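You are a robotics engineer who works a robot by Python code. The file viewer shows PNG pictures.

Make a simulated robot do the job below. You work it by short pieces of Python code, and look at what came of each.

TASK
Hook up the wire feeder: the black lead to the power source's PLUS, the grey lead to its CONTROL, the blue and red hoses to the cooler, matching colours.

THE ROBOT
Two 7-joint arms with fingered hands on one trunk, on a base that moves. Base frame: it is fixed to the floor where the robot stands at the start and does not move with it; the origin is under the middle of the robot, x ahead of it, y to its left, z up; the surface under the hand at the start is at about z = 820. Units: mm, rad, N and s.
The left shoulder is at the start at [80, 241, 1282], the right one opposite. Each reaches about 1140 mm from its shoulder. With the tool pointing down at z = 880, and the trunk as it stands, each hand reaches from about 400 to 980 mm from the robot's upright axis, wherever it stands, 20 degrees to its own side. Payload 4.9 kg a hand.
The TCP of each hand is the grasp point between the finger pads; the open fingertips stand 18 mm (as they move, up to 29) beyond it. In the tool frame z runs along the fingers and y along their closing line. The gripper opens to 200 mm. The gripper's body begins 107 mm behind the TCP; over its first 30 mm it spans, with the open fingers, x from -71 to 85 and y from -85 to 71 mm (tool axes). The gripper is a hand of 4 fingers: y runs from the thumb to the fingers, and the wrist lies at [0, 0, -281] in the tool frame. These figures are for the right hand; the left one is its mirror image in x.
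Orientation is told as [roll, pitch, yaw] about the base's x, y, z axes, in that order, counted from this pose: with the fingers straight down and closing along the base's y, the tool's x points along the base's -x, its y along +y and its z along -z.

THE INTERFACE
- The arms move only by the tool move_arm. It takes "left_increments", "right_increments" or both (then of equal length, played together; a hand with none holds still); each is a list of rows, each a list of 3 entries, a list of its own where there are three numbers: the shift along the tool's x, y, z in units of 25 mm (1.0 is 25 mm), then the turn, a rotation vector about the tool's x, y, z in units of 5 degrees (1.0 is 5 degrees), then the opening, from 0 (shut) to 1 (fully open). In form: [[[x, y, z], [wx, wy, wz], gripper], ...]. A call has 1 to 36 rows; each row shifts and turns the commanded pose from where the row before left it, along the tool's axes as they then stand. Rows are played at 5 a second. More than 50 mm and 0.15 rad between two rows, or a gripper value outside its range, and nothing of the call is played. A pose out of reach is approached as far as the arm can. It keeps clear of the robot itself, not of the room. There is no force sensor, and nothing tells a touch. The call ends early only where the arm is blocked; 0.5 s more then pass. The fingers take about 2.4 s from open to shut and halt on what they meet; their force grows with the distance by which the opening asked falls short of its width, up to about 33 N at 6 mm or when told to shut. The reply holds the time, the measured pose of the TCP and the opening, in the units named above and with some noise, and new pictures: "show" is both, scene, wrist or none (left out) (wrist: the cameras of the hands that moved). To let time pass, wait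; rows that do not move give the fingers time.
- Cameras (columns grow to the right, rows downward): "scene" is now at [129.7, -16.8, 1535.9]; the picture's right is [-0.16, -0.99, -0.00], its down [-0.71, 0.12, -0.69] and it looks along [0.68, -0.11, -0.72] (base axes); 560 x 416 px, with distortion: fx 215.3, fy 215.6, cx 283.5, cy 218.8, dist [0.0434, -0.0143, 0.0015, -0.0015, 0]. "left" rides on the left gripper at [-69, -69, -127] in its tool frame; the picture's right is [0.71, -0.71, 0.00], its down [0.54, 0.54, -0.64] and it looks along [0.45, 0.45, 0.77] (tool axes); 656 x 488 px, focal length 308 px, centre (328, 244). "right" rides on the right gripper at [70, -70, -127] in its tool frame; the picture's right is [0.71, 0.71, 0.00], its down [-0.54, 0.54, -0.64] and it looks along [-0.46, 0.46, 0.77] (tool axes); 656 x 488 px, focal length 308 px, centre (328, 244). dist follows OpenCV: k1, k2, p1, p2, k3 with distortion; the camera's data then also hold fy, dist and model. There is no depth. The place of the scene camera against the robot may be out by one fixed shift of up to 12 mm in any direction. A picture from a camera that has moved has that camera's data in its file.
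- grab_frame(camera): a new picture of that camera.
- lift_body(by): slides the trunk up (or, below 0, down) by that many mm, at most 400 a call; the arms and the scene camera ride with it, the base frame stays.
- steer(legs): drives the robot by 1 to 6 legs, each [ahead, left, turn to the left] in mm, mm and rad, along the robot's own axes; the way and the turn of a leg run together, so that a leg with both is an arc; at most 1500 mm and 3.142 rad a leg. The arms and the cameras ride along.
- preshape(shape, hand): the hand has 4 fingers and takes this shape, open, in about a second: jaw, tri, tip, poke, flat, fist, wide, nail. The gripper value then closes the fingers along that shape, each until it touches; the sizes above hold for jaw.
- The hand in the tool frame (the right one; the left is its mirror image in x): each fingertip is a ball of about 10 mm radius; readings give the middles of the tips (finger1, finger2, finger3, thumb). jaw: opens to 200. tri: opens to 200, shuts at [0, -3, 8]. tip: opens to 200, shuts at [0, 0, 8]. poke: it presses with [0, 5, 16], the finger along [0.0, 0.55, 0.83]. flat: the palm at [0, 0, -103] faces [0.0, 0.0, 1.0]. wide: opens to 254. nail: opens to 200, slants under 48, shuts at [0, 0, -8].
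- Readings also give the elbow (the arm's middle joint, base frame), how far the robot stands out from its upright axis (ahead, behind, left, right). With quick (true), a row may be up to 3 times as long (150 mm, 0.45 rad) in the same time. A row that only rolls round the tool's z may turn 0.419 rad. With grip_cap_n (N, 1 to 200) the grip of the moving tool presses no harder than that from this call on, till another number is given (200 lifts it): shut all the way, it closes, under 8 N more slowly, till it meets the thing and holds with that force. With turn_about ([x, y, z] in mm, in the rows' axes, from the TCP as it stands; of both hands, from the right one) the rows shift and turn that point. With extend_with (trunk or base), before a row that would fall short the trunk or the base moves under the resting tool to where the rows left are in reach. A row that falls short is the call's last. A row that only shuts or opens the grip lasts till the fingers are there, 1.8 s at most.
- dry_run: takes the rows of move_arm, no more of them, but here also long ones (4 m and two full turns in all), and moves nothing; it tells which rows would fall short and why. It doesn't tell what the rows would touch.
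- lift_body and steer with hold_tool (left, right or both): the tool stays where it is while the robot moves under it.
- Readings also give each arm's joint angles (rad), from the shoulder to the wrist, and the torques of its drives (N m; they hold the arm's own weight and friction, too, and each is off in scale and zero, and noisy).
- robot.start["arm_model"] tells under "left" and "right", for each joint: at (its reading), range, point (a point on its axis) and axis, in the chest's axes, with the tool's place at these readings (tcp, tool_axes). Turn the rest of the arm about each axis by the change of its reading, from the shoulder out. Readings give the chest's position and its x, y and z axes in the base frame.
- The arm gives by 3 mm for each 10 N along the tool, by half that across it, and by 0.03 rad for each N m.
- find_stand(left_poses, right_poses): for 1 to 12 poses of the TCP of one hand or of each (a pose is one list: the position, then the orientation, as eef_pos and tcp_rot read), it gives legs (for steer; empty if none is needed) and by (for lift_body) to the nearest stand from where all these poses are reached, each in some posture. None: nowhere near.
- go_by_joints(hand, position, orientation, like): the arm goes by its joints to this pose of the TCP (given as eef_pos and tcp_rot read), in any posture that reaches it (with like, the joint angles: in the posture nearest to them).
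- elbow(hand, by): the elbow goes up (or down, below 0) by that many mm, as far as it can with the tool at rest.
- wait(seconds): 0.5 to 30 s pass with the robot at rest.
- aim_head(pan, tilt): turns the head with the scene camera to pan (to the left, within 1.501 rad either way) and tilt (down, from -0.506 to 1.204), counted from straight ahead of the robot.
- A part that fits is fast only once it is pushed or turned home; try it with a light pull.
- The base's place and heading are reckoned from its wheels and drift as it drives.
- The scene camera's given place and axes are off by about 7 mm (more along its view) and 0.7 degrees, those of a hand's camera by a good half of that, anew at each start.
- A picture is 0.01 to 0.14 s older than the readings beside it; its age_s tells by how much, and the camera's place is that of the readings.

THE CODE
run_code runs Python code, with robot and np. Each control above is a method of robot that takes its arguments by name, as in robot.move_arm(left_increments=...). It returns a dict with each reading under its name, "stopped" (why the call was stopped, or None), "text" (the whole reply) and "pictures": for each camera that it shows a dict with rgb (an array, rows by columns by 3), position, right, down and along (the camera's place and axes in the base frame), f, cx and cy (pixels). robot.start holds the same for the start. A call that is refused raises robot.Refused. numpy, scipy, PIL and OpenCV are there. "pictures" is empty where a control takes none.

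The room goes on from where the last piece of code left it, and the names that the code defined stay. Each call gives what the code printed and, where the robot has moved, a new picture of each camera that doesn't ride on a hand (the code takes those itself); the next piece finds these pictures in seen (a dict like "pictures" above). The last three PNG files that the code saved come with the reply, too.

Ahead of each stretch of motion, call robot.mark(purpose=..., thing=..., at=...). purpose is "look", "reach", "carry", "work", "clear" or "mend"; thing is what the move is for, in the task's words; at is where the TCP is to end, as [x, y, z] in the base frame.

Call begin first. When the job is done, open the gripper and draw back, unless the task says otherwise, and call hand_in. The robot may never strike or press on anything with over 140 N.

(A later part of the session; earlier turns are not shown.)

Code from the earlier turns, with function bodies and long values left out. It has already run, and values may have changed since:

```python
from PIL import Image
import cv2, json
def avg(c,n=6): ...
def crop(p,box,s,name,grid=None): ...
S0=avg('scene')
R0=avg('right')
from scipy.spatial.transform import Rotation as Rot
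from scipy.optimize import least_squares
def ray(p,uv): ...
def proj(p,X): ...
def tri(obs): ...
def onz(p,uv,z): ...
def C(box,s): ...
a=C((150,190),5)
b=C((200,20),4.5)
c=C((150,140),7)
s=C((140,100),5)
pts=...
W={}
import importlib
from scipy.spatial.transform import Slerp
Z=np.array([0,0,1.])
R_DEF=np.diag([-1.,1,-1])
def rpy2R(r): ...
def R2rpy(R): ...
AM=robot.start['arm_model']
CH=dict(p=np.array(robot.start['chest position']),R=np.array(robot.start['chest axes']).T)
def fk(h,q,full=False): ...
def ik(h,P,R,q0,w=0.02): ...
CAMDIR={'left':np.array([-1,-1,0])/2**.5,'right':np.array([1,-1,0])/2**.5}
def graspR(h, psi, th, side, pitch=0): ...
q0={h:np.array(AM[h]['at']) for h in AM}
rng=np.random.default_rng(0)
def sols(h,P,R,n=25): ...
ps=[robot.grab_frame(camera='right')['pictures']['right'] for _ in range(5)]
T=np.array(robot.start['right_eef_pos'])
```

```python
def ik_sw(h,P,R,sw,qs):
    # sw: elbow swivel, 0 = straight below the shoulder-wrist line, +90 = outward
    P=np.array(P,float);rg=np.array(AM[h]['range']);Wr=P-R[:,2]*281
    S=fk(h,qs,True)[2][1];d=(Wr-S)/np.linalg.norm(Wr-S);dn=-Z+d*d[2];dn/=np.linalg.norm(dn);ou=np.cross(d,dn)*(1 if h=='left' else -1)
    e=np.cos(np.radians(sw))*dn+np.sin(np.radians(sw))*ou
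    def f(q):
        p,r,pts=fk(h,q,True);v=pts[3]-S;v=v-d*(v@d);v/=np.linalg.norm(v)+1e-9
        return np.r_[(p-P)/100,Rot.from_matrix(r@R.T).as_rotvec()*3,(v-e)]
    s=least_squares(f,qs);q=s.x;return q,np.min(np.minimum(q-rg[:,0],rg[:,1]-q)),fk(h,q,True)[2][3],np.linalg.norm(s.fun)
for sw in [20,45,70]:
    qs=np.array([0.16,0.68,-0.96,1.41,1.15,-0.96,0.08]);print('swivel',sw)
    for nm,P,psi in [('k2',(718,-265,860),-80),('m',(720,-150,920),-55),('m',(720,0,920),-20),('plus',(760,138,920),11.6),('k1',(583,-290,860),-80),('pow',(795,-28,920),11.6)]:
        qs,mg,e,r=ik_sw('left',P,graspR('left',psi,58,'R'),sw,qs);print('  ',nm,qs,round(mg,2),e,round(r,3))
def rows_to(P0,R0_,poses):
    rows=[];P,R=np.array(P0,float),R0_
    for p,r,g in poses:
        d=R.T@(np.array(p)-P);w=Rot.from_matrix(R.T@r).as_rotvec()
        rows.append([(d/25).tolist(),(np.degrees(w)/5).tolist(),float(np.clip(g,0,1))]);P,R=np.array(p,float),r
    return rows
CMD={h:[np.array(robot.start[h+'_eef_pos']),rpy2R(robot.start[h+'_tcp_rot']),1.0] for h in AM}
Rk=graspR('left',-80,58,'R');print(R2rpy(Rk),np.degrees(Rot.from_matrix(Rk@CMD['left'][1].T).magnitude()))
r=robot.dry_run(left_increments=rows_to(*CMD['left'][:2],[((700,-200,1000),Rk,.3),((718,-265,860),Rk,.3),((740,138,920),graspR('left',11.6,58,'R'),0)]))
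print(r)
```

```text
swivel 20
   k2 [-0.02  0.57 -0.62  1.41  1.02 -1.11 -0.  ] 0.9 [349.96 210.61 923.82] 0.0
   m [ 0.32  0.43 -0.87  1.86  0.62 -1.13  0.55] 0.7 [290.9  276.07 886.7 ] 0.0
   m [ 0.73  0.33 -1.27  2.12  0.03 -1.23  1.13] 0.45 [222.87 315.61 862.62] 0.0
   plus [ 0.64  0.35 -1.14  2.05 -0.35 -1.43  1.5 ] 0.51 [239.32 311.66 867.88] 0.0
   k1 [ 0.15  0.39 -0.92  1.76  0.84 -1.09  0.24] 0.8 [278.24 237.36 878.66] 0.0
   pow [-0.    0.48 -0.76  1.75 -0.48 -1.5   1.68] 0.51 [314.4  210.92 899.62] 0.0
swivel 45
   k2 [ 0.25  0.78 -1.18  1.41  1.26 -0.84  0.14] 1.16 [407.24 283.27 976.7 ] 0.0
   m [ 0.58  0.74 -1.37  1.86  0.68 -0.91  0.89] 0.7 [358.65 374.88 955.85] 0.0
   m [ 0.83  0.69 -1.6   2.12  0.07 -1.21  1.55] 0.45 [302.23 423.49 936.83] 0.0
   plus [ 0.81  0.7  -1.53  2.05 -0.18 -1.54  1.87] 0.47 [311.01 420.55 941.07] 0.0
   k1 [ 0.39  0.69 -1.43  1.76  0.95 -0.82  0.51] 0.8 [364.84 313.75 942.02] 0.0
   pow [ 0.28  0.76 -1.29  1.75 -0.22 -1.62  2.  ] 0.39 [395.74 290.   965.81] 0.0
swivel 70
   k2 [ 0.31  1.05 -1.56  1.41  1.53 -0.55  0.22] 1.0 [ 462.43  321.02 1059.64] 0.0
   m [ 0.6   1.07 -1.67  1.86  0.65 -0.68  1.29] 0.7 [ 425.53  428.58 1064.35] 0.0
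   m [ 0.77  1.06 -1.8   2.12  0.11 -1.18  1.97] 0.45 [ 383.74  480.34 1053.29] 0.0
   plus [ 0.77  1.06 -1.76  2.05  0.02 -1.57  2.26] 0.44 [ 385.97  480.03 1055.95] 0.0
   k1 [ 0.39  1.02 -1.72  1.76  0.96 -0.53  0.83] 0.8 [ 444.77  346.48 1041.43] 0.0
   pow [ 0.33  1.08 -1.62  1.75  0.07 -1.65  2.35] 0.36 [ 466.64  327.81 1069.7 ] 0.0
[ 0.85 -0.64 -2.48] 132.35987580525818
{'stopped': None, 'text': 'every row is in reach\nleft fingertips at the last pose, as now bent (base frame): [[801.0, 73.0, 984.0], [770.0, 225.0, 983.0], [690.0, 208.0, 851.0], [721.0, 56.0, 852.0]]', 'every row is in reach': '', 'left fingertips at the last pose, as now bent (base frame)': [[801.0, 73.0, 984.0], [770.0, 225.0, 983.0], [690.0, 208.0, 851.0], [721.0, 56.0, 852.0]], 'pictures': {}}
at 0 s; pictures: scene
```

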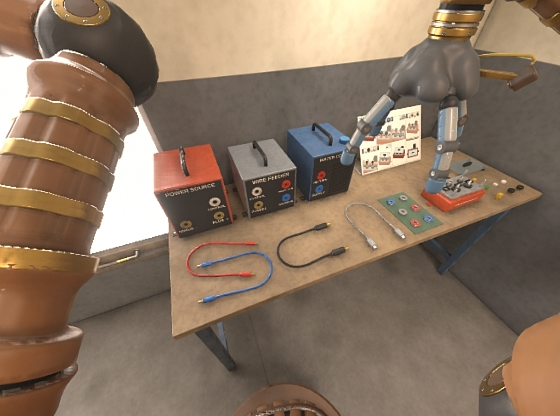

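```python
P1=np.array([640,-20,1060.]);R1=graspR('left',-55,50,'R')
q1,mg,e,_=ik_sw('left',P1,R1,55,np.array([0.58,0.74,-1.37,1.86,0.68,-0.91,0.89]));print(q1,mg,e)
A=fk('left',q0['left'])[0]
for t in np.linspace(0,1,11):
    p,r,pts=fk('left',q0['left']*(1-t)+q1*t,True);u=(P1-A)/np.linalg.norm(P1-A)
    print(round(t,1),p.round(),'dev',round(np.linalg.norm(np.cross(p-A,u))),'z',r[:,2],'elbow',pts[3].round(),'wrist',pts[5].round())
# what the camera would see there
def campose(h,P,R):
    sx=-1 if h=='left' else 1
    c=np.array([70*sx,-70,-127.]);al=np.array([-.455*sx,.455,.766]);dn=np.array([-.541*sx,.541,-.643]);rt=np.cross(dn,al)
    return dict(position=P+R@c,right=R@rt,down=R@dn,along=R@al,f=307.7,cx=328.,cy=244.)
cp=campose('left',P1,R1)
for k in ['p_plus','p_ctl','f_pow','f_ctl','f_in','c_sup','k1tip','k2tip','k2back']: print(k,proj(cp,W[k]).round())
```

```text
[ 0.82  1.   -1.33  2.25  0.98 -1.25  1.06] 0.3135736748815825 [ 369.13  492.51 1047.55]
0.0 [ 484.  544. 1311.] dev 0 z [ 0.  0. -1.] elbow [ 474.  145. 1477.] wrist [ 483.  544. 1591.]
0.1 [ 481.  633. 1394.] dev 47 z [ 0.23  0.35 -0.91] elbow [ 495.  183. 1444.] wrist [ 416.  535. 1649.]
0.2 [ 471.  684. 1514.] dev 135 z [ 0.35  0.68 -0.64] elbow [ 511.  223. 1410.] wrist [ 373.  492. 1694.]
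0.3 [ 475.  673. 1646.] dev 260 z [ 0.41  0.87 -0.25] elbow [ 520.  264. 1372.] wrist [ 359.  428. 1718.]
0.4 [ 511.  598. 1753.] dev 391 z [0.49 0.86 0.13] elbow [ 522.  306. 1331.] wrist [ 374.  357. 1715.]
0.5 [ 586.  477. 1797.] dev 490 z [0.63 0.66 0.4 ] elbow [ 517.  347. 1288.] wrist [ 409.  291. 1684.]
0.6 [ 681.  339. 1754.] dev 524 z [0.81 0.36 0.46] elbow [ 504.  386. 1241.] wrist [ 453.  238. 1625.]
0.7 [ 764.  212. 1624.] dev 479 z [0.96 0.04 0.29] elbow [ 482.  422. 1193.] wrist [ 495.  201. 1544.]
0.8 [ 796.  110. 1434.] dev 362 z [ 0.97 -0.24 -0.04] elbow [ 451.  453. 1144.] wrist [ 524.  178. 1446.]
0.9 [ 754.   36. 1230.] dev 193 z [ 0.79 -0.46 -0.4 ] elbow [ 413.  477. 1095.] wrist [ 532.  166. 1342.]
1.0 [ 640.  -20. 1060.] dev 0 z [ 0.44 -0.63 -0.64] elbow [ 369.  493. 1048.] wrist [ 517.  156. 1240.]
p_plus [457. 350.]
p_ctl [417. 392.]
f_pow [365. 241.]
f_ctl [321. 267.]
f_in [307. 174.]
c_sup [245. 102.]
k1tip [ 338. -210.]
k2tip [307. -16.]
k2back [344.  19.]
at 0 s; pictures: none, as the robot has not moved
```

```python
from scipy.interpolate import CubicSpline, PchipInterpolator
from scipy.spatial.transform import RotationSpline
def plan(start,wps,vmax=42.,wmax=0.125,nmin=2,ease=True):
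    # smooth path through waypoints (P,R,g) from start; returns poses, one a row
    Ps=np.array([start[0]]+[w[0] for w in wps],float);Rs=[start[1]]+[w[1] for w in wps];gs=np.array([start[2]]+[w[2] for w in wps],float)
    seg=[max(np.linalg.norm(Ps[i+1]-Ps[i])/vmax,Rot.from_matrix(Rs[i].T@Rs[i+1]).magnitude()/wmax,1e-3) for i in range(len(wps))]
    t=np.r_[0,np.cumsum(seg)]
    fp=PchipInterpolator(t,Ps);fg=PchipInterpolator(t,gs)
    q=Rot.from_matrix(np.array(Rs)).as_quat()
    for i in range(1,len(q)):
        if q[i]@q[i-1]<0:q[i]*=-1
    fq=PchipInterpolator(t,q) if len(wps)>1 else None
    sl=Slerp([t[0],t[-1]],Rot.from_matrix(np.array([Rs[0],Rs[-1]])))
    tt=np.linspace(0,t[-1],400);PP=fp(tt);RR=Rot.from_quat(fq(tt)) if fq else sl(tt)
    ds=np.maximum(np.linalg.norm(np.diff(PP,axis=0),axis=1)/vmax,(RR[:-1].inv()*RR[1:]).magnitude()/wmax)+1e-9
    S=np.r_[0,np.cumsum(ds)];L=S[-1]
    n=max(nmin,int(np.ceil(L+(1.6 if ease else 0))))
    v=np.ones(n)
    if ease and n>=3:
        v[0]=.45;v[-1]=.35
        if n>=5:v[1]=.85;v[-2]=.75
    ss=np.cumsum(v)/v.sum()*L;ts=np.clip(np.interp(ss,S,tt),0,t[-1]);ts[-1]=t[-1]
    return [(fp(x),(Rot.from_quat(fq(x)) if fq else sl(x)).as_matrix(),float(fg(x))) for x in ts]
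LAST={}
def report(r,h):
    P=np.array(r[h+'_eef_pos']);R=rpy2R(r[h+'_tcp_rot'])
    print(h,'t',r['time_s'],'stopped',r['stopped'],'pos',P,'err',P-CMD[h][0],'rot err deg',np.degrees(Rot.from_matrix(R@CMD[h][1].T).as_rotvec()),'w',r[h+'_grip_width'])
    print('  q',r[h+'_joint angles'],'elbow',r[h+'_elbow'],'chest z',r['chest position'][2]);print('  tips',r[h+'_fingertips'])
def play(h,poses,dry=False,quiet=False,**kw):
    rows=rows_to(*CMD[h][:2],poses)
    if dry: 
        r=robot.dry_run(**{h+'_increments':rows[:36]});print(len(rows),r['text'].split('\n')[:-1]);return r
    for i in range(0,len(rows),36):
        r=robot.move_arm(**{h+'_increments':rows[i:i+36]},**kw)
        j=min(i+36,len(rows))-1;CMD[h]=[np.array(poses[j][0],float),poses[j][1],poses[j][2]];LAST['r']=r
        if r['stopped']: print('STOPPED',r['text']);break
    if not quiet: report(r,h)
    return r
def go(h,wps,dry=False,vmax=42.,wmax=.125,nmin=2,ease=True,**kw):
    return play(h,plan(CMD[h],wps,vmax,wmax,nmin,ease),dry,**kw)
for P1,ps,th in [((660,-40,1080),-60,40),((680,-90,1060),-68,42),((680,-120,1040),-72,48)]:
    cp=campose('left',np.array(P1,float),graspR('left',ps,th,'R'));print(P1,cp['position'])
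    print({k:proj(cp,W[k]).round().tolist() for k in ['p_plus','p_ctl','f_pow','f_ctl','f_in','c_sup','k1tip','k2tip','k2back']})
go('left',[((600,220,1210),graspR('left',-20,20,'T'),.7),((680,-90,1060),graspR('left',-68,42,'R'),.45)],dry=True)
go('left',[((680,-90,1060),graspR('left',-68,42,'R'),.45)],dry=True)
```

```text
(660, -40, 1080) [ 533.45  -18.8  1177.29]
{'p_plus': [487.0, 336.0], 'p_ctl': [462.0, 385.0], 'f_pow': [374.0, 245.0], 'f_ctl': [339.0, 277.0], 'f_in': [303.0, 188.0], 'c_sup': [226.0, 126.0], 'k1tip': [297.0, -178.0], 'k2tip': [279.0, 4.0], 'k2back': [322.0, 33.0]}
(680, -90, 1060) [ 556.38  -48.29 1154.38]
{'p_plus': [578.0, 398.0], 'p_ctl': [559.0, 469.0], 'f_pow': [424.0, 289.0], 'f_ctl': [387.0, 330.0], 'f_in': [339.0, 229.0], 'c_sup': [255.0, 171.0], 'k1tip': [316.0, -129.0], 'k2tip': [305.0, 47.0], 'k2back': [351.0, 69.0]}
(680, -120, 1040) [ 556.69  -60.83 1124.98]
{'p_plus': [653.0, 489.0], 'p_ctl': [630.0, 588.0], 'f_pow': [457.0, 335.0], 'f_ctl': [414.0, 382.0], 'f_in': [365.0, 263.0], 'c_sup': [283.0, 198.0], 'k1tip': [347.0, -95.0], 'k2tip': [334.0, 76.0], 'k2back': [380.0, 98.0]}
31 ['every row is in reach']
19 ['every row is in reach']
at 0 s; pictures: scene
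```

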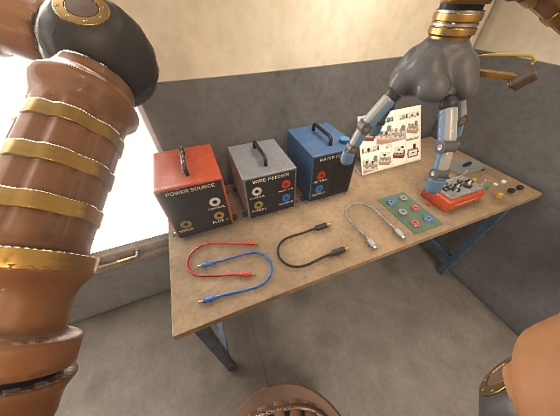

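```python
robot.mark(purpose='reach',thing='black lead, first plug',at=[720,-265,850])
r=go('left',[((660,-50,1070),graspR('left',-62,42,'R'),.85)])
L1=avg('left');S1=avg('scene');R1=avg('right')
crop(L1,(0,0,656,488),2,'a.png',40)
```

```text
left t 4.8 stopped None pos [ 661.8  -50.3 1072.7] err [ 1.8 -0.3  2.7] rot err deg [-0.02  0.12 -0.01] w 170.1
  q [-1.218, 1.782, 1.709, 2.094, -1.005, -1.635, -1.201] elbow [272.0, -156.7, 1371.4] chest z 1281.8
  tips [[-95.0, 0.5, 7.6], [0.0, 94.4, 8.2], [95.3, 0.4, 7.9], [0.1, -94.7, 8.2]]
at 5 s; pictures: scene, a.png
```

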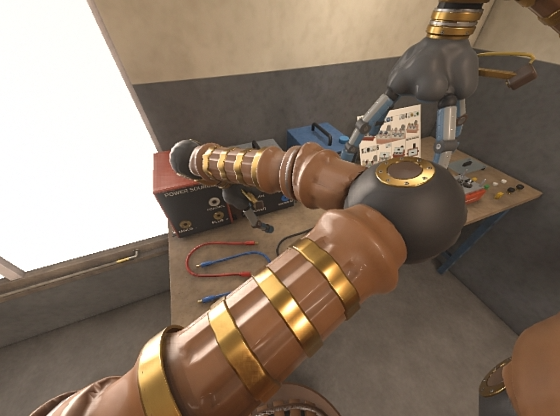

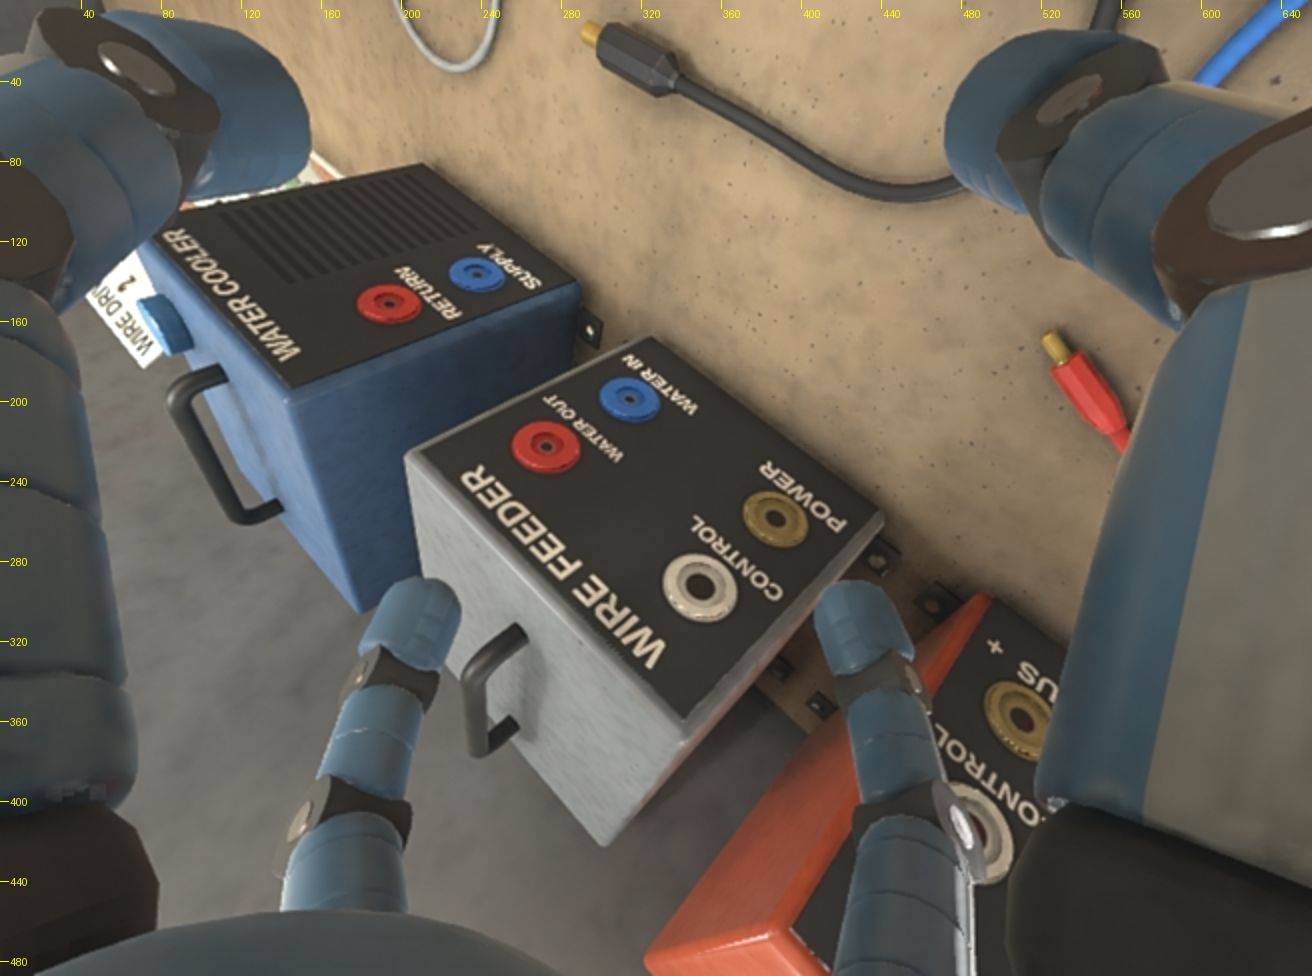

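```python
crop(L1,(275,0,375,65),12,'a.png',10)
crop(L1,(160,110,440,330),5.5,'b.png',20)
crop(L1,(460,150,580,450),4.5,'c.png',20)
qc=np.array(r['left_joint angles']);A=np.array(r['left_eef_pos'])
for P2,ps,th,sw in [((705,-200,990),-78,55,30),((705,-200,990),-78,55,10),((705,-200,990),-78,55,50)]:
  q1,mg,e,_=ik_sw('left',P2,graspR('left',ps,th,'R'),sw,np.array([0.25,0.78,-1.18,1.41,1.26,-0.84,0.14]));print(q1,mg,e)
  for t in np.linspace(0,1,9):
    p,rr,pts=fk('left',qc*(1-t)+q1*t,True);u=(P2-A)/np.linalg.norm(P2-A)
    print('  ',round(t,2),p.round(),'dev',round(np.linalg.norm(np.cross(p-A,u))),'z',rr[:,2],'elbow',pts[3].round(),'wrist',pts[5].round())
```

```text
[ 0.23  0.71 -0.85  1.7   1.06 -1.27  0.32] 0.7383288809481692 [392.35 281.8  961.3 ]
   0.0 [ 658.  -48. 1076.] dev 3 z [ 0.32 -0.59 -0.74] elbow [ 271. -157. 1370.] wrist [ 568.  119. 1283.]
   0.12 [ 796.   98. 1225.] dev 190 z [ 0.73 -0.39 -0.56] elbow [ 342. -122. 1324.] wrist [ 589.  206. 1382.]
   0.25 [ 845.  184. 1397.] dev 317 z [ 0.94 -0.22 -0.27] elbow [ 401.  -74. 1277.] wrist [ 582.  244. 1472.]
   0.38 [ 847.  176. 1532.] dev 406 z [ 0.98 -0.2  -0.01] elbow [ 446.  -15. 1227.] wrist [ 572.  232. 1535.]
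   0.5 [ 841.   92. 1580.] dev 459 z [ 0.94 -0.33  0.1 ] elbow [ 473.   49. 1175.] wrist [ 577.  185. 1553.]
   0.62 [ 843.  -21. 1523.] dev 447 z [ 0.86 -0.52  0.02] elbow [ 481.  116. 1121.] wrist [ 603.  124. 1518.]
   0.75 [ 837. -117. 1376.] dev 354 z [ 0.71 -0.68 -0.19] elbow [ 470.  180. 1066.] wrist [ 637.   73. 1430.]
   0.88 [ 796. -175. 1181.] dev 194 z [ 0.48 -0.76 -0.43] elbow [ 440.  237. 1012.] wrist [ 661.   40. 1302.]
   1.0 [ 705. -200.  990.] dev 0 z [ 0.17 -0.8  -0.57] elbow [392. 282. 961.] wrist [ 657.   25. 1151.]
[-0.12  0.57 -0.32  1.7   0.87 -1.49  0.17] 0.514703296994482 [351.72 194.03 926.93]
   0.0 [ 658.  -48. 1076.] dev 3 z [ 0.32 -0.59 -0.74] elbow [ 271. -157. 1370.] wrist [ 568.  119. 1283.]
   0.12 [ 775.   58. 1175.] dev 150 z [ 0.65 -0.44 -0.62] elbow [ 327. -134. 1313.] wrist [ 593.  183. 1349.]
   0.25 [ 837.  121. 1289.] dev 256 z [ 0.84 -0.33 -0.43] elbow [ 374.  -99. 1256.] wrist [ 601.  213. 1409.]
   0.38 [ 863.  123. 1379.] dev 326 z [ 0.92 -0.31 -0.26] elbow [ 409.  -54. 1198.] wrist [ 606.  209. 1451.]
   0.5 [ 871.   72. 1415.] dev 361 z [ 0.91 -0.38 -0.17] elbow [ 430.   -3. 1140.] wrist [ 617.  180. 1462.]
   0.62 [ 868.   -9. 1380.] dev 350 z [ 0.83 -0.52 -0.2 ] elbow [ 436.   52. 1082.] wrist [ 635.  136. 1436.]
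   0.75 [ 847.  -91. 1280.] dev 281 z [ 0.69 -0.65 -0.32] elbow [ 424.  105. 1026.] wrist [ 655.   92. 1371.]
   0.88 [ 796. -156. 1138.] dev 158 z [ 0.46 -0.75 -0.48] elbow [396. 154. 974.] wrist [ 666.   54. 1272.]
   1.0 [ 705. -200.  990.] dev 0 z [ 0.17 -0.8  -0.57] elbow [352. 194. 927.] wrist [ 657.   25. 1151.]
[ 0.41  0.93 -1.21  1.7   1.23 -1.02  0.45] 0.8617824984714302 [ 432.73  350.6  1025.86]
   0.0 [ 658.  -48. 1076.] dev 3 z [ 0.32 -0.59 -0.74] elbow [ 271. -157. 1370.] wrist [ 568.  119. 1283.]
   0.12 [ 808.  122. 1269.] dev 220 z [ 0.8  -0.35 -0.5 ] elbow [ 349. -115. 1338.] wrist [ 584.  219. 1408.]
   0.25 [ 835.  220. 1494.] dev 364 z [ 0.98 -0.14 -0.11] elbow [ 413.  -60. 1304.] wrist [ 559.  260. 1524.]
   0.38 [ 800.  196. 1668.] dev 478 z [ 0.96 -0.15  0.23] elbow [ 462.    4. 1267.] wrist [ 530.  237. 1604.]
   0.5 [ 770.   73. 1729.] dev 555 z [ 0.87 -0.34  0.36] elbow [ 494.   74. 1226.] wrist [ 526.  169. 1628.]
   0.62 [ 773.  -75. 1653.] dev 547 z [ 0.77 -0.59  0.23] elbow [ 508.  148. 1180.] wrist [ 556.   90. 1588.]
   0.75 [ 788. -181. 1467.] dev 431 z [ 0.65 -0.76 -0.06] elbow [ 503.  222. 1130.] wrist [ 606.   32. 1484.]
   0.88 [ 775. -217. 1225.] dev 233 z [ 0.45 -0.81 -0.38] elbow [ 477.  291. 1077.] wrist [ 649.   11. 1331.]
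   1.0 [ 705. -200.  990.] dev 0 z [ 0.17 -0.8  -0.57] elbow [ 433.  351. 1026.] wrist [ 657.   25. 1151.]
at 5 s; pictures: a.png, b.png, c.png
```

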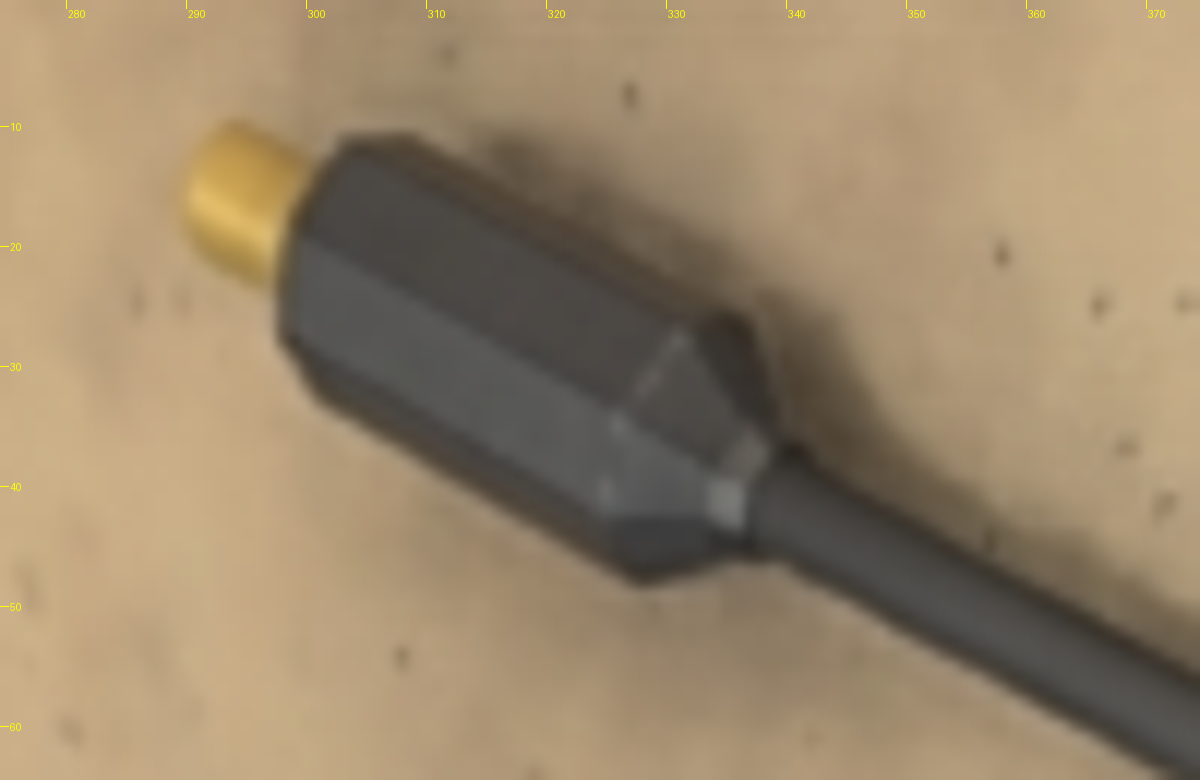

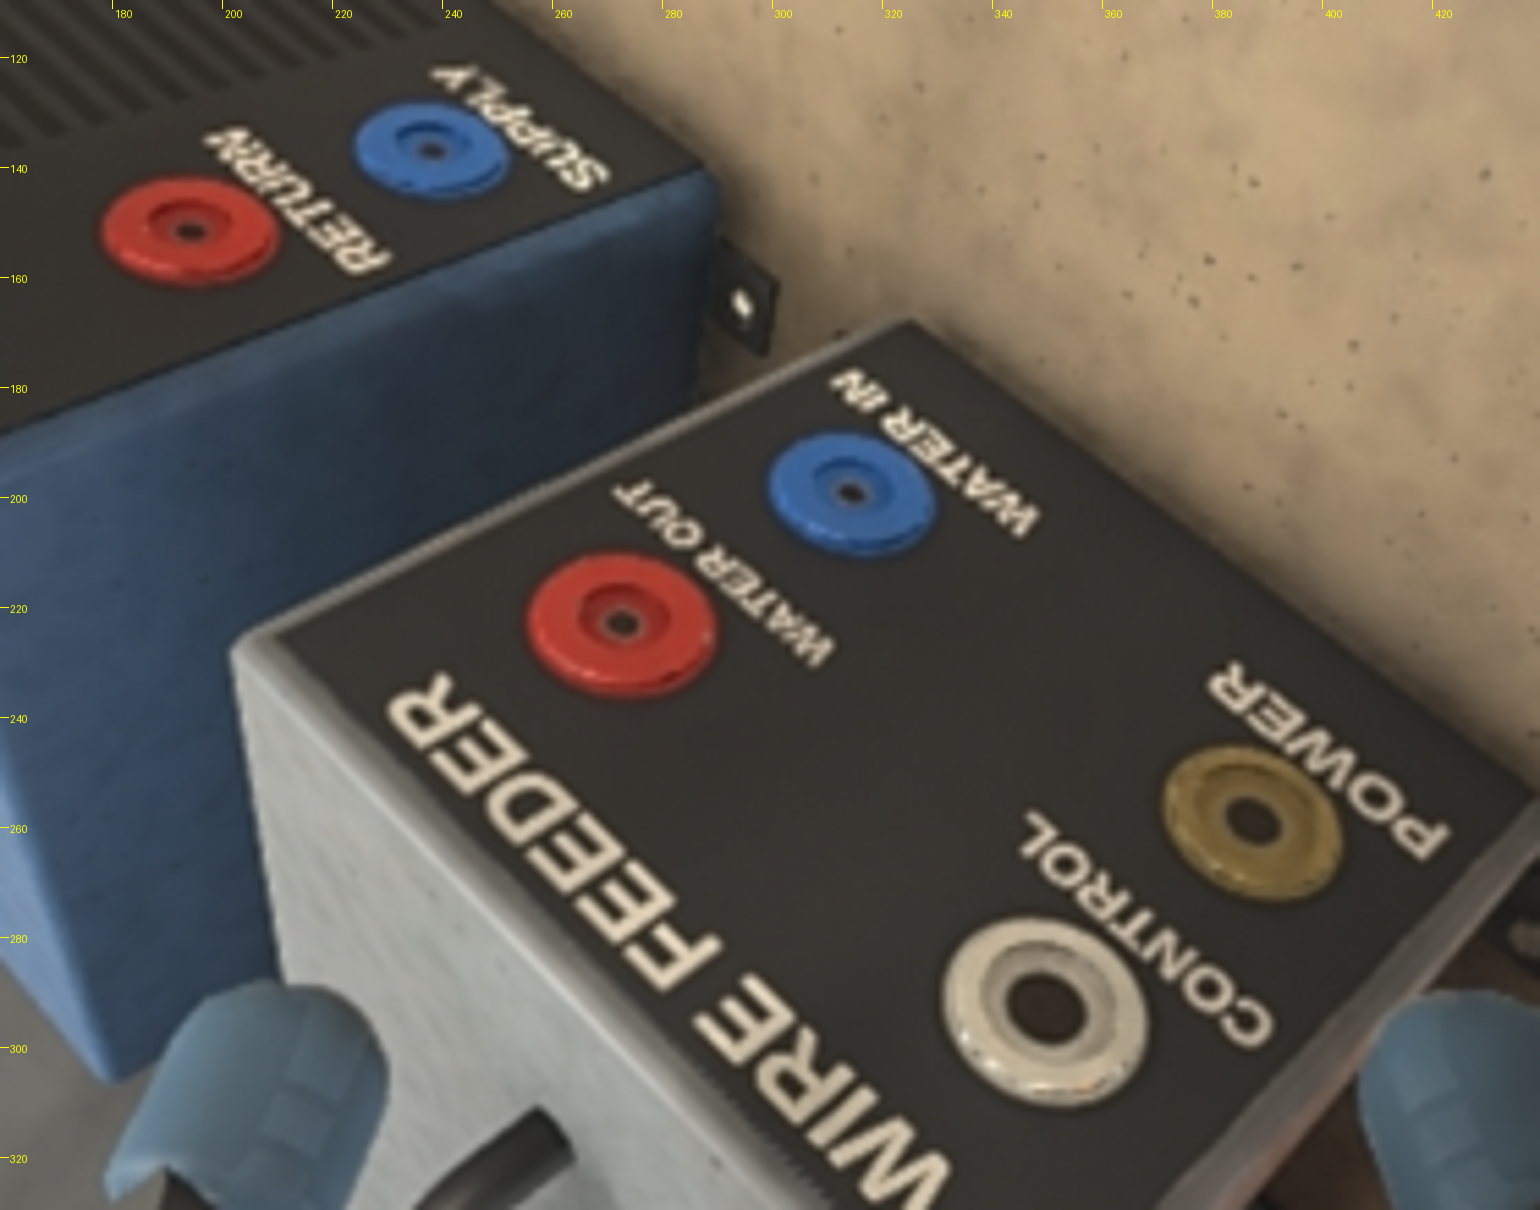

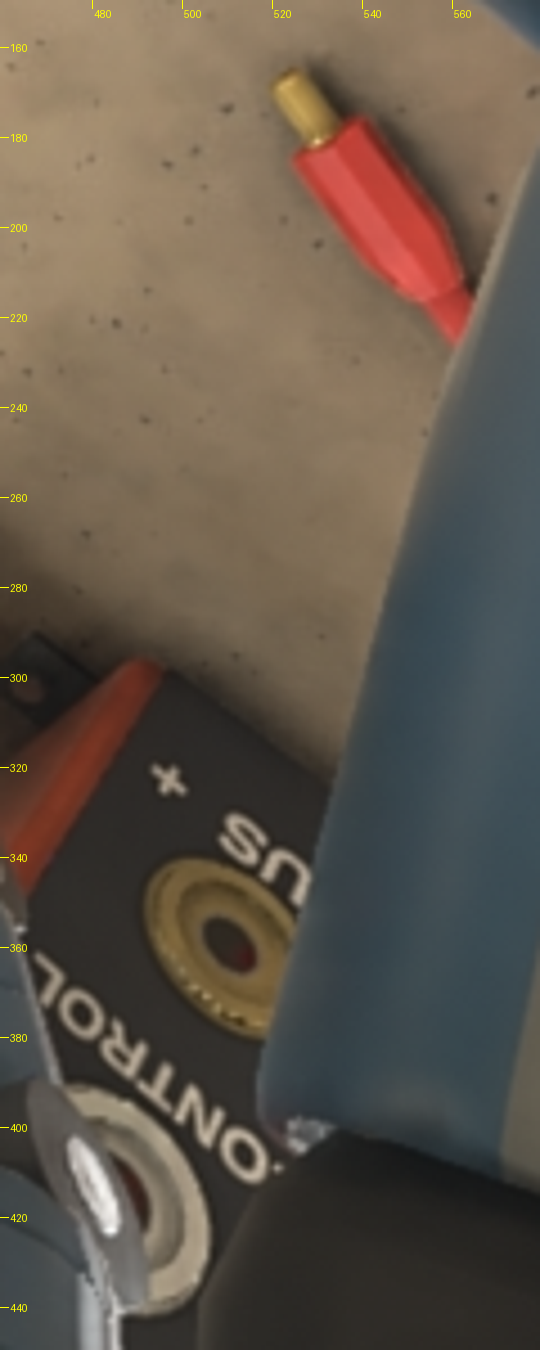

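```python
PICS={'S0':('scene',S0),'R0':('right',R0),'L1':('left',L1)}
def darkc(p,uv,rad):
    # centre of the dark hole near uv
    g=p['rgb'].astype(float).max(2);s=8;x0,y0=int(round(uv[0]))-rad,int(round(uv[1]))-rad
    sub=cv2.resize(g[y0:y0+2*rad+1,x0:x0+2*rad+1],None,fx=s,fy=s,interpolation=cv2.INTER_CUBIC)
    cx,cy=int((uv[0]-x0+.5)*s),int((uv[1]-y0+.5)*s);lo=sub[cy-4:cy+5,cx-4:cx+5].mean()
    yy,xx=np.mgrid[:sub.shape[0],:sub.shape[1]];hi=np.percentile(sub[np.hypot(xx-cx,yy-cy)<rad*s],75)
    n,lab=cv2.connectedComponents((sub<(lo+hi)/2).astype(np.uint8));m=lab==lab[cy,cx]
    return (x0+(xx[m].mean()+.5)/s-.5,y0+(yy[m].mean()+.5)/s-.5),2*np.sqrt(m.sum()/np.pi)/s
SOCK=['c_sup','c_ret','f_in','f_out','f_pow','f_ctl','p_plus','p_ctl','p_minus']
OBS=[]
for k in SOCK:
    for nm,uv in zip(['R0','S0'],pts[k]):
        u2,d=darkc(PICS[nm][1],uv,4 if nm=='R0' else 3)
        if np.hypot(*(np.array(u2)-uv))>.8: u2=uv
        OBS.append((nm,k,u2,.25))
b=C((160,110),5.5);c=C((460,150),4.5)
for k,uv,rad in [('c_sup',b(432,150),5),('c_ret',b(190,231),5),('f_in',b(851,493),6),('f_out',b(622,623),6),('f_pow',b(1253,821),9),('f_ctl',b(1046,1009),11),('p_plus',c(230,944),11)]:
    u2,d=darkc(L1,uv,rad);print(k,np.array(u2)-uv,d);OBS.append(('L1',k,u2 if np.hypot(*(np.array(u2)-uv))<1 else uv,.25))
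for k in ['f_bl','f_br','p_br','p_bl','c_bl']:
    for nm,uv in zip(['R0','S0'],pts[k]): OBS.append((nm,k,uv,.9))
OBS+= [('L1','f_br',b(905,317),1.2),('L1','p_br',c(140,657),1.5),('L1','c_bl',b(708,168),1.5)]
CORR={c:np.zeros(6) for c in ['scene','left','right']}
def fix(p,cam,x=None):
    x=CORR[cam] if x is None else x
    B=np.c_[p['right'],p['down'],p['along']];U,_,Vt=np.linalg.svd(B);B=U@Vt
    B2=B@Rot.from_rotvec(np.radians(x[3:])).as_matrix();q=dict(p);q['position']=p['position']+B@x[:3];q['right'],q['down'],q['along']=B2.T;return q
BEN=dict(ang=11.6,d=812.5,zlo=900,zhi=975,zt=825)
TABLEPTS=set(['f_bl','f_br','p_br','p_bl','c_bl'])
def ba(verbose=True):
    names=sorted({o[1] for o in OBS});pn=sorted({o[0] for o in OBS})
    for n in names:
        if n not in W: W[n]=tri([(fix(PICS[o[0]][1],PICS[o[0]][0]),o[2]) for o in OBS if o[1]==n])[0]
    cams=list(CORR);x0=np.r_[np.concatenate([CORR[c] for c in cams]),list(BEN.values()),np.concatenate([W[n] for n in names]),np.zeros(6*len(pn))]
    sg={'scene':np.r_[7,7,9,.5,.5,.5],'left':np.r_[2.2,2.2,3,.25,.25,.25],'right':np.r_[2.2,2.2,3,.25,.25,.25]}
    def un(x): return {c:x[6*i:6*i+6] for i,c in enumerate(cams)},x[18:23],dict(zip(names,x[23:23+3*len(names)].reshape(-1,3))),dict(zip(pn,x[23+3*len(names):].reshape(-1,6)))
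    def f(x):
        cr,(ang,d,zlo,zhi,zt),X,pe=un(x);n=np.array([np.cos(np.radians(ang)),np.sin(np.radians(ang)),0])
        cp={k:fix(PICS[k][1],PICS[k][0],cr[PICS[k][0]]+pe[k]) for k in pn}
        r=[(proj(cp[k],X[nm])-uv)/s for k,nm,uv,s in OBS]
        r+=[cr[c]/sg[c] for c in cams]+[pe[k]/np.r_[.3,.3,.3,.04,.04,.04] for k in pn]
        r+=[[(X[k]@n-d)/.3,(X[k][2]-(zhi if k in('c_ret','f_out','f_ctl','p_ctl') else zlo))/.3] for k in SOCK]
        r+=[[(X[k][2]-zt)/(1. if k[0]!='t' else .2)] for k in names if k in TABLEPTS]
        return np.concatenate(r)
    s=least_squares(f,x0,loss='soft_l1',f_scale=2.,max_nfev=25)
    cr,bn,X,pe=un(s.x);CORR.update(cr);W.update(X);BEN.update(zip(list(BEN),bn))
    cov=np.linalg.inv(s.jac.T@s.jac);sd=np.sqrt(np.diag(cov))
    print({k:round(v,2) for k,v in BEN.items()},'sd',sd[18:23]);print(CORR)
    res=s.fun[:2*len(OBS)].reshape(-1,2)
    for k in pn: print(k,'rms px',round(np.sqrt(np.mean([(res[i]*o[3])**2 for i,o in enumerate(OBS) if o[0]==k])),2),end='; ')
    print();print('bad',[(o[0],o[1],(res[i]*o[3]).round(1)) for i,o in enumerate(OBS) if np.abs(res[i]).max()>2.5])
    if verbose:
        for k in SOCK: print(k,W[k],'sd',sd[23+3*names.index(k):][:3])
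ba()
```

```text
Traceback (most recent call last):
  File "code11", line 13, in <module>
    for nm,uv in zip(['R0','S0'],pts[k]):
                                 ~~~^^^
TypeError: list indices must be integers or slices, not str
at 5 s; pictures: none, as the robot has not moved
```

```python
a=C((150,190),5);c=C((150,140),7)
PX={'c_sup':(a(227,177),c(1186,341)),'c_ret':(a(163,290),c(1200,246)),'f_in':(a(589,333),c(953,403)),'f_out':(a(562,450),c(954,308)),
'f_pow':(a(828,436),c(760,455)),'f_ctl':(a(822,553),c(748,359)),'p_plus':(a(1101,554),c(484,528)),'p_ctl':(a(1118,673),c(455,433)),'p_minus':(a(1286,634),c(252,590)),
'f_bl':(a(902,378),c(696,546)),'f_br':(a(520,211),c(1012,462)),'p_br':(a(1020,437),c(582,582)),'p_bl':(a(1316,570),c(206,684)),'c_bl':(a(367,142),c(1115,428))}
OBS=[]
for k in SOCK:
    for nm,uv in zip(['R0','S0'],PX[k]):
        u2,d=darkc(PICS[nm][1],uv,4 if nm=='R0' else 3)
        if np.hypot(*(np.array(u2)-uv))>.8: u2=uv
        OBS.append((nm,k,u2,.25))
b=C((160,110),5.5);c=C((460,150),4.5)
for k,uv,rad in [('c_sup',b(432,150),5),('c_ret',b(190,231),5),('f_in',b(851,493),6),('f_out',b(622,623),6),('f_pow',b(1253,821),9),('f_ctl',b(1046,1009),11),('p_plus',c(230,944),11)]:
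    u2,d=darkc(L1,uv,rad);print(k,np.array(u2)-uv,d);OBS.append(('L1',k,u2 if np.hypot(*(np.array(u2)-uv))<1 else uv,.25))
for k in ['f_bl','f_br','p_br','p_bl','c_bl']:
    for nm,uv in zip(['R0','S0'],PX[k]): OBS.append((nm,k,uv,.9))
OBS+= [('L1','f_br',b(905,317),1.2),('L1','p_br',c(140,657),1.5),('L1','c_bl',b(708,168),1.5)]
CORR={c:np.zeros(6) for c in ['scene','left','right']}
def fix(p,cam,x=None):
    x=CORR[cam] if x is None else x
    B=np.c_[p['right'],p['down'],p['along']];U,_,Vt=np.linalg.svd(B);B=U@Vt
    B2=B@Rot.from_rotvec(np.radians(x[3:])).as_matrix();q=dict(p);q['position']=p['position']+B@x[:3];q['right'],q['down'],q['along']=B2.T;return q
BEN=dict(ang=11.6,d=812.5,zlo=900,zhi=975,zt=825)
TABLEPTS=set(['f_bl','f_br','p_br','p_bl','c_bl'])
def ba(verbose=True):
    names=sorted({o[1] for o in OBS});pn=sorted({o[0] for o in OBS})
    for n in names:
        if n not in W: W[n]=tri([(fix(PICS[o[0]][1],PICS[o[0]][0]),o[2]) for o in OBS if o[1]==n])[0]
    cams=list(CORR);x0=np.r_[np.concatenate([CORR[c] for c in cams]),list(BEN.values()),np.concatenate([W[n] for n in names]),np.zeros(6*len(pn))]
    sg={'scene':np.r_[7,7,9,.5,.5,.5],'left':np.r_[2.2,2.2,3,.25,.25,.25],'right':np.r_[2.2,2.2,3,.25,.25,.25]}
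    def un(x): return {c:x[6*i:6*i+6] for i,c in enumerate(cams)},x[18:23],dict(zip(names,x[23:23+3*len(names)].reshape(-1,3))),dict(zip(pn,x[23+3*len(names):].reshape(-1,6)))
    def f(x):
        cr,(ang,d,zlo,zhi,zt),X,pe=un(x);n=np.array([np.cos(np.radians(ang)),np.sin(np.radians(ang)),0])
        cp={k:fix(PICS[k][1],PICS[k][0],cr[PICS[k][0]]+pe[k]) for k in pn}
        r=[(proj(cp[k],X[nm])-uv)/s for k,nm,uv,s in OBS]
        r+=[cr[c]/sg[c] for c in cams]+[pe[k]/np.r_[.3,.3,.3,.04,.04,.04] for k in pn]
        r+=[[(X[k]@n-d)/.3,(X[k][2]-(zhi if k in('c_ret','f_out','f_ctl','p_ctl') else zlo))/.3] for k in SOCK]
        r+=[[(X[k][2]-zt)/(1.5 if k[0]!='t' else .2)] for k in names if k in TABLEPTS]
        return np.concatenate(r)
    s=least_squares(f,x0,loss='soft_l1',f_scale=2.,max_nfev=25)
    cr,bn,X,pe=un(s.x);CORR.update(cr);W.update(X);BEN.update(zip(list(BEN),bn))
    cov=np.linalg.inv(s.jac.T@s.jac);sd=np.sqrt(np.diag(cov))
    print({k:round(float(v),2) for k,v in BEN.items()},'sd',sd[18:23]);print(CORR)
    res=s.fun[:2*len(OBS)].reshape(-1,2)
    for k in pn: print(k,'rms px',round(np.sqrt(np.mean([(res[i]*o[3])**2 for i,o in enumerate(OBS) if o[0]==k])),2),end='; ')
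    print();print('bad',[(o[0],o[1],(res[i]*o[3]).round(1)) for i,o in enumerate(OBS) if np.abs(res[i]).max()>2.5])
    if verbose:
        for k in SOCK: print(k,W[k],'sd',sd[23+3*names.index(k):][:3])
ba()
```

```text
c_sup [0.1  0.19] 3.6807695568586727
c_ret [0.19 0.12] 4.0439053404712935
f_in [0.18 0.16] 3.941763732055269
f_out [0.13 0.14] 4.894161719368318
f_pow [0.04 0.11] 9.15613817467036
f_ctl [ 0.03 -0.06] 13.87292741038727
p_plus [-0.11  0.15] 11.580497999775671
{'ang': 12.57, 'd': 804.99, 'zlo': 908.08, 'zhi': 981.82, 'zt': 843.65} sd [0.23 4.76 4.42 3.82 5.51]
{'scene': array([ 0.51, -2.24,  4.66, -0.04, -0.28,  0.16]), 'left': array([-0.7 , -0.19,  5.9 , -0.11,  0.04,  0.02]), 'right': array([ 2.82, -0.08, -2.67,  0.  ,  0.25,  0.04])}
L1 rms px 0.38; R0 rms px 0.24; S0 rms px 0.22; 
bad []
c_sup [ 892.82 -305.24  908.13] sd [5.2  2.92 4.43]
c_ret [ 892.83 -305.49  981.8 ] sd [5.18 2.84 3.83]
f_in [ 856.44 -142.05  908.07] sd [4.83 2.27 4.42]
f_out [ 856.51 -142.33  981.8 ] sd [4.81 2.2  3.81]
f_pow [828.62 -17.14 908.07] sd [4.63 2.43 4.42]
f_ctl [828.67 -17.26 981.82] sd [4.61 2.37 3.81]
p_plus [792.12 146.38 908.05] sd [4.44 3.47 4.42]
p_ctl [792.16 146.28 981.85] sd [4.45 3.36 3.83]
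p_minus [764.16 271.55 908.05] sd [4.42 4.39 4.43]
at 5 s; pictures: none, as the robot has not moved
```

```python
r=robot.elbow(hand='left',by=-440);print(r['text'][:300]);report(r,'left')
```

```text
Traceback (most recent call last):
  File "code13", line 1, in <module>
    r=robot.elbow(hand='left',by=-440);print(r['text'][:300]);report(r,'left')
Refused: -440 is not a number from -400 to 400
at 5 s; pictures: none, as the robot has not moved
```

```python
r=robot.elbow(hand='left',by=-400);print(r['text'][:300]);report(r,'left')
```

```text
time_s: 6.6
left_eef_pos: [661.8, -50.2, 1072.4]
left_tcp_rot: [0.562, -0.49, -2.008]
left_grip_width: 170.0
left_shape: jaw
left_fingertips: [[-95.0, 0.5, 7.6], [0.0, 94.4, 8.2], [95.3, 0.4, 7.9], [0.1, -94.7, 8.2]]
left_joint angles: [-1.21, 1.302, 1.388, 2.094, -0.651, -2.014, -0.843]
left_joint 
left t 6.6 stopped None pos [ 661.8  -50.2 1072.4] err [ 1.8 -0.2  2.4] rot err deg [0.25 0.16 0.2 ] w 170.0
  q [-1.21, 1.302, 1.388, 2.094, -0.651, -2.014, -0.843] elbow [270.5, -151.4, 1173.9] chest z 1283.3
  tips [[-95.0, 0.5, 7.6], [0.0, 94.4, 8.2], [95.3, 0.4, 7.9], [0.1, -94.7, 8.2]]
at 7 s; pictures: scene
```

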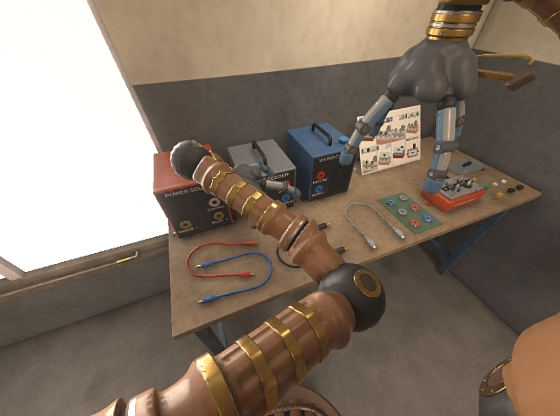

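```python
from PIL import ImageDraw
DIM={'k':dict(R=12.,L=48.,r=6.5,lp=20.,lc=10.),'g':dict(R=11.,L=40.,r=7.,lp=14.,lc=9.),'h':dict(R=8.,L=32.,r=4.5,lp=18.,lc=8.)}
def plugR(yaw,pitch=0,roll=0): return Rot.from_euler('ZYX',[yaw,-pitch,roll],degrees=True).as_matrix()  # x: to the tip, z: up
def ringpt(D,k,x,rad=None):
    an=np.radians(22.5+45*k);rr=(D['R'] if rad is None else rad)/np.cos(np.pi/8);return np.array([x,rr*np.sin(an),rr*np.cos(an)])
def plug_lines(D):
    Ls=[]
    for k in range(8):
        Ls+=[(ringpt(D,k,0),ringpt(D,k+1,0)),(ringpt(D,k,-D['L']),ringpt(D,k+1,-D['L'])),(ringpt(D,k,0),ringpt(D,k,-D['L']))]
    for k in range(16):
        f=lambda k,x:np.array([x,D['r']*np.sin(k*np.pi/8),D['r']*np.cos(k*np.pi/8)])
        Ls+=[(f(k,D['lp']),f(k+1,D['lp'])),(f(k,0),f(k+1,0))]
    Ls+=[(np.array([D['lp'],0,0]),np.array([-D['L']-D['lc'],0,0]))]
    return Ls
def overlay(p,box,s,name,plugs=(),ptsl=(),lines=(),gain=1.):
    rgb=p['rgb'] if gain==1 else (255*(p['rgb']/255.)**(1/gain)).astype(np.uint8)
    im=Image.fromarray(rgb).crop(box);im=im.resize((int(im.width*s),int(im.height*s)),Image.BICUBIC);d=ImageDraw.Draw(im)
    f=lambda X:tuple((proj(p,X)-box[:2]+.5)*s)
    for D,O,R in plugs:
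        for a_,b_ in plug_lines(D): d.line([f(O+R@a_),f(O+R@b_)],fill=(0,255,0))
    for a_,b_ in lines: d.line([f(a_),f(b_)],fill=(0,255,255))
    for X in ptsl:
        x,y=f(X);d.line([(x-7,y),(x+7,y)],fill=(255,0,255));d.line([(x,y-7),(x,y+7)],fill=(255,0,255))
    if name: im.save(name)
    return im
def F(n): return fix(PICS[n][1],PICS[n][0])
def boxat(p,X,w,h=None):
    u=proj(p,X);h=h or w;return (int(u[0]-w),int(u[1]-h),int(u[0]+w),int(u[1]+h))
def side(ims,name):
    im=Image.new('RGB',(sum(i.width for i in ims),max(i.height for i in ims)));x=0
    for i in ims: im.paste(i,(x,0));x+=i.width
    im.save(name)
a=C((275,0),12);b=C((200,20),4.5)
ob=[(7,1,a(617,422)),(0,1,a(603,512)),(6,1,a(683,335)),(5,1,a(742,315)),(1,1,a(640,585)),(7,0,a(290,228)),(0,0,a(278,335)),(6,0,a(352,147)),(5,0,a(405,133)),(1,0,a(315,395))]
def f(x):
    D=dict(R=x[4],L=x[5]);R=plugR(x[3]);O=x[:3]
    return np.concatenate([proj(F('L1'),O+R@ringpt(D,k,-D['L']*e))-uv for k,e,uv in ob]+[proj(F('R0'),O)-b(241,640),proj(F('R0'),O+R@[-D['L'],0,0])-b(334,690)])
s_=least_squares(f,[720,-300,850,-80,12,48]);print(s_.x,np.abs(s_.fun).max())
DIM['k'].update(R=s_.x[4],L=s_.x[5]);K2=(s_.x[:3],plugR(s_.x[3]))
side([overlay(F('L1'),boxat(F('L1'),K2[0]-K2[1][:,0]*15,45,35),9,None,[(DIM['k'],*K2)]),overlay(F('R0'),boxat(F('R0'),K2[0]-K2[1][:,0]*15,25,22),14,None,[(DIM['k'],*K2)])],'a.png')
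```

```text
[ 721.95 -293.12  844.82  -77.49   10.75   45.45] 0.7339218350960053
at 7 s; pictures: a.png
```

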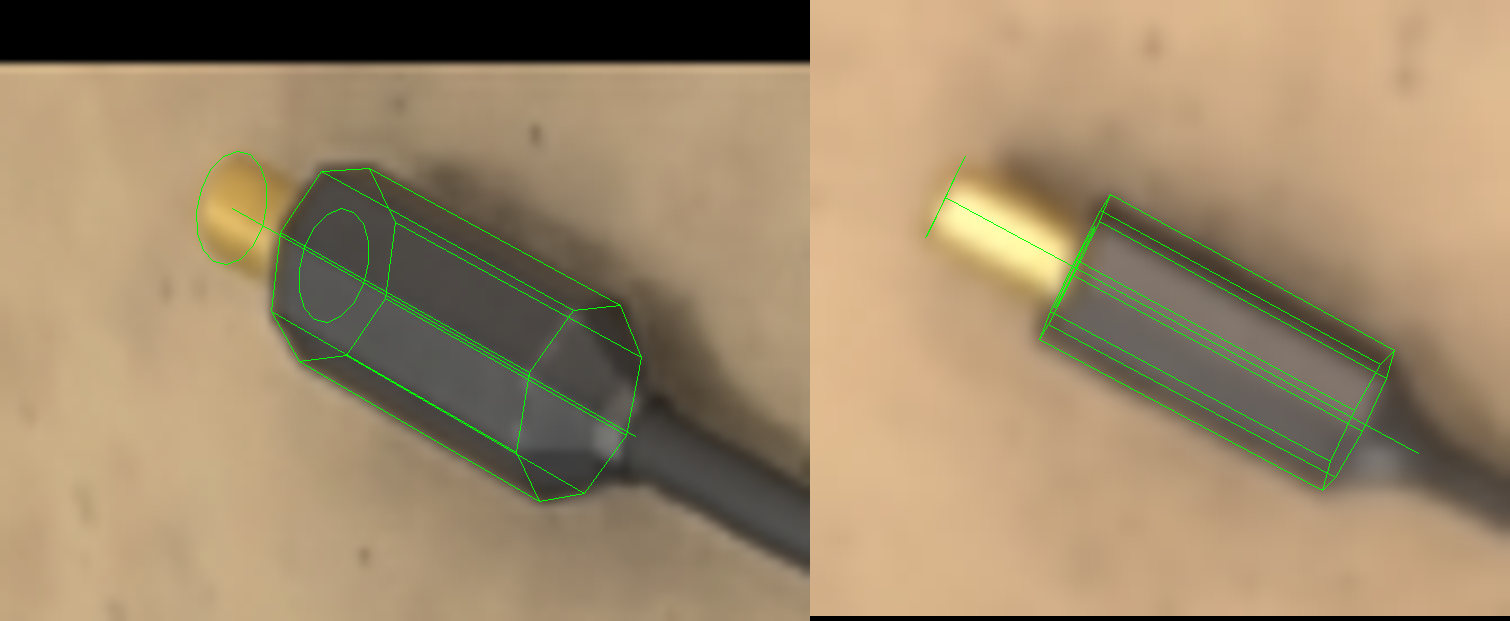

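```python
TH=58.;ZT=8.
SIDE={'left':'R','right':'L'}
def udir(h,side=None):
    R=graspR(h,0,0,side or SIDE[h]);return R.T@np.array([1.,0,0])
def g_of(rho): return 2*(rho*2**.5-10)/200
def tcp_for(h,pinch,R,rho): return np.array(pinch,float)+R@(udir(h)*rho-np.array([0,0,ZT]))
def sync(h,r=None):
    r=r or LAST['r'];CMD[h][0]=np.array(r[h+'_eef_pos']);CMD[h][1]=rpy2R(r[h+'_tcp_rot'])
CMD['left'][0]=CMD['left'][0]+[1.8,-.25,2.5]
pin=K2[0]-K2[1][:,0]*35;Rg=graspR('left',-77.5,TH,'R')
Pg=tcp_for('left',pin,Rg,30);print(pin,Pg)
wp=[(Pg+[0,0,75],Rg,g_of(30))]
go('left',wp,dry=True)
r=go('left',wp)
PICS['L2']=('left',avg('left'));PICS['R2']=('right',avg('right'))
overlay(F('L2'),(0,0,656,488),2,'a.png',[(DIM['k'],*K2)],[W[k] for k in SOCK])
crop(PICS['R2'][1],(0,0,656,488),2,'b.png',40)
```

```text
[ 714.37 -258.96  844.82] [ 716.34 -267.85  874.5 ]
8 ['every row is in reach']
left t 8.7 stopped None pos [ 713.4 -266.5  949.5] err [-2.94  1.35 -0.  ] rot err deg [ 0.01 -0.15 -0.1 ] w 69.2
  q [-1.21, 1.393, 1.784, 1.583, -0.398, -1.623, -1.07] elbow [272.6, -154.4, 1193.2] chest z 1280.6
  tips [[-44.3, 0.2, 7.7], [-0.1, 43.1, 7.9], [42.4, -0.2, 7.6], [-0.4, -45.7, 7.8]]
at 9 s; pictures: scene, a.png, b.png
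```

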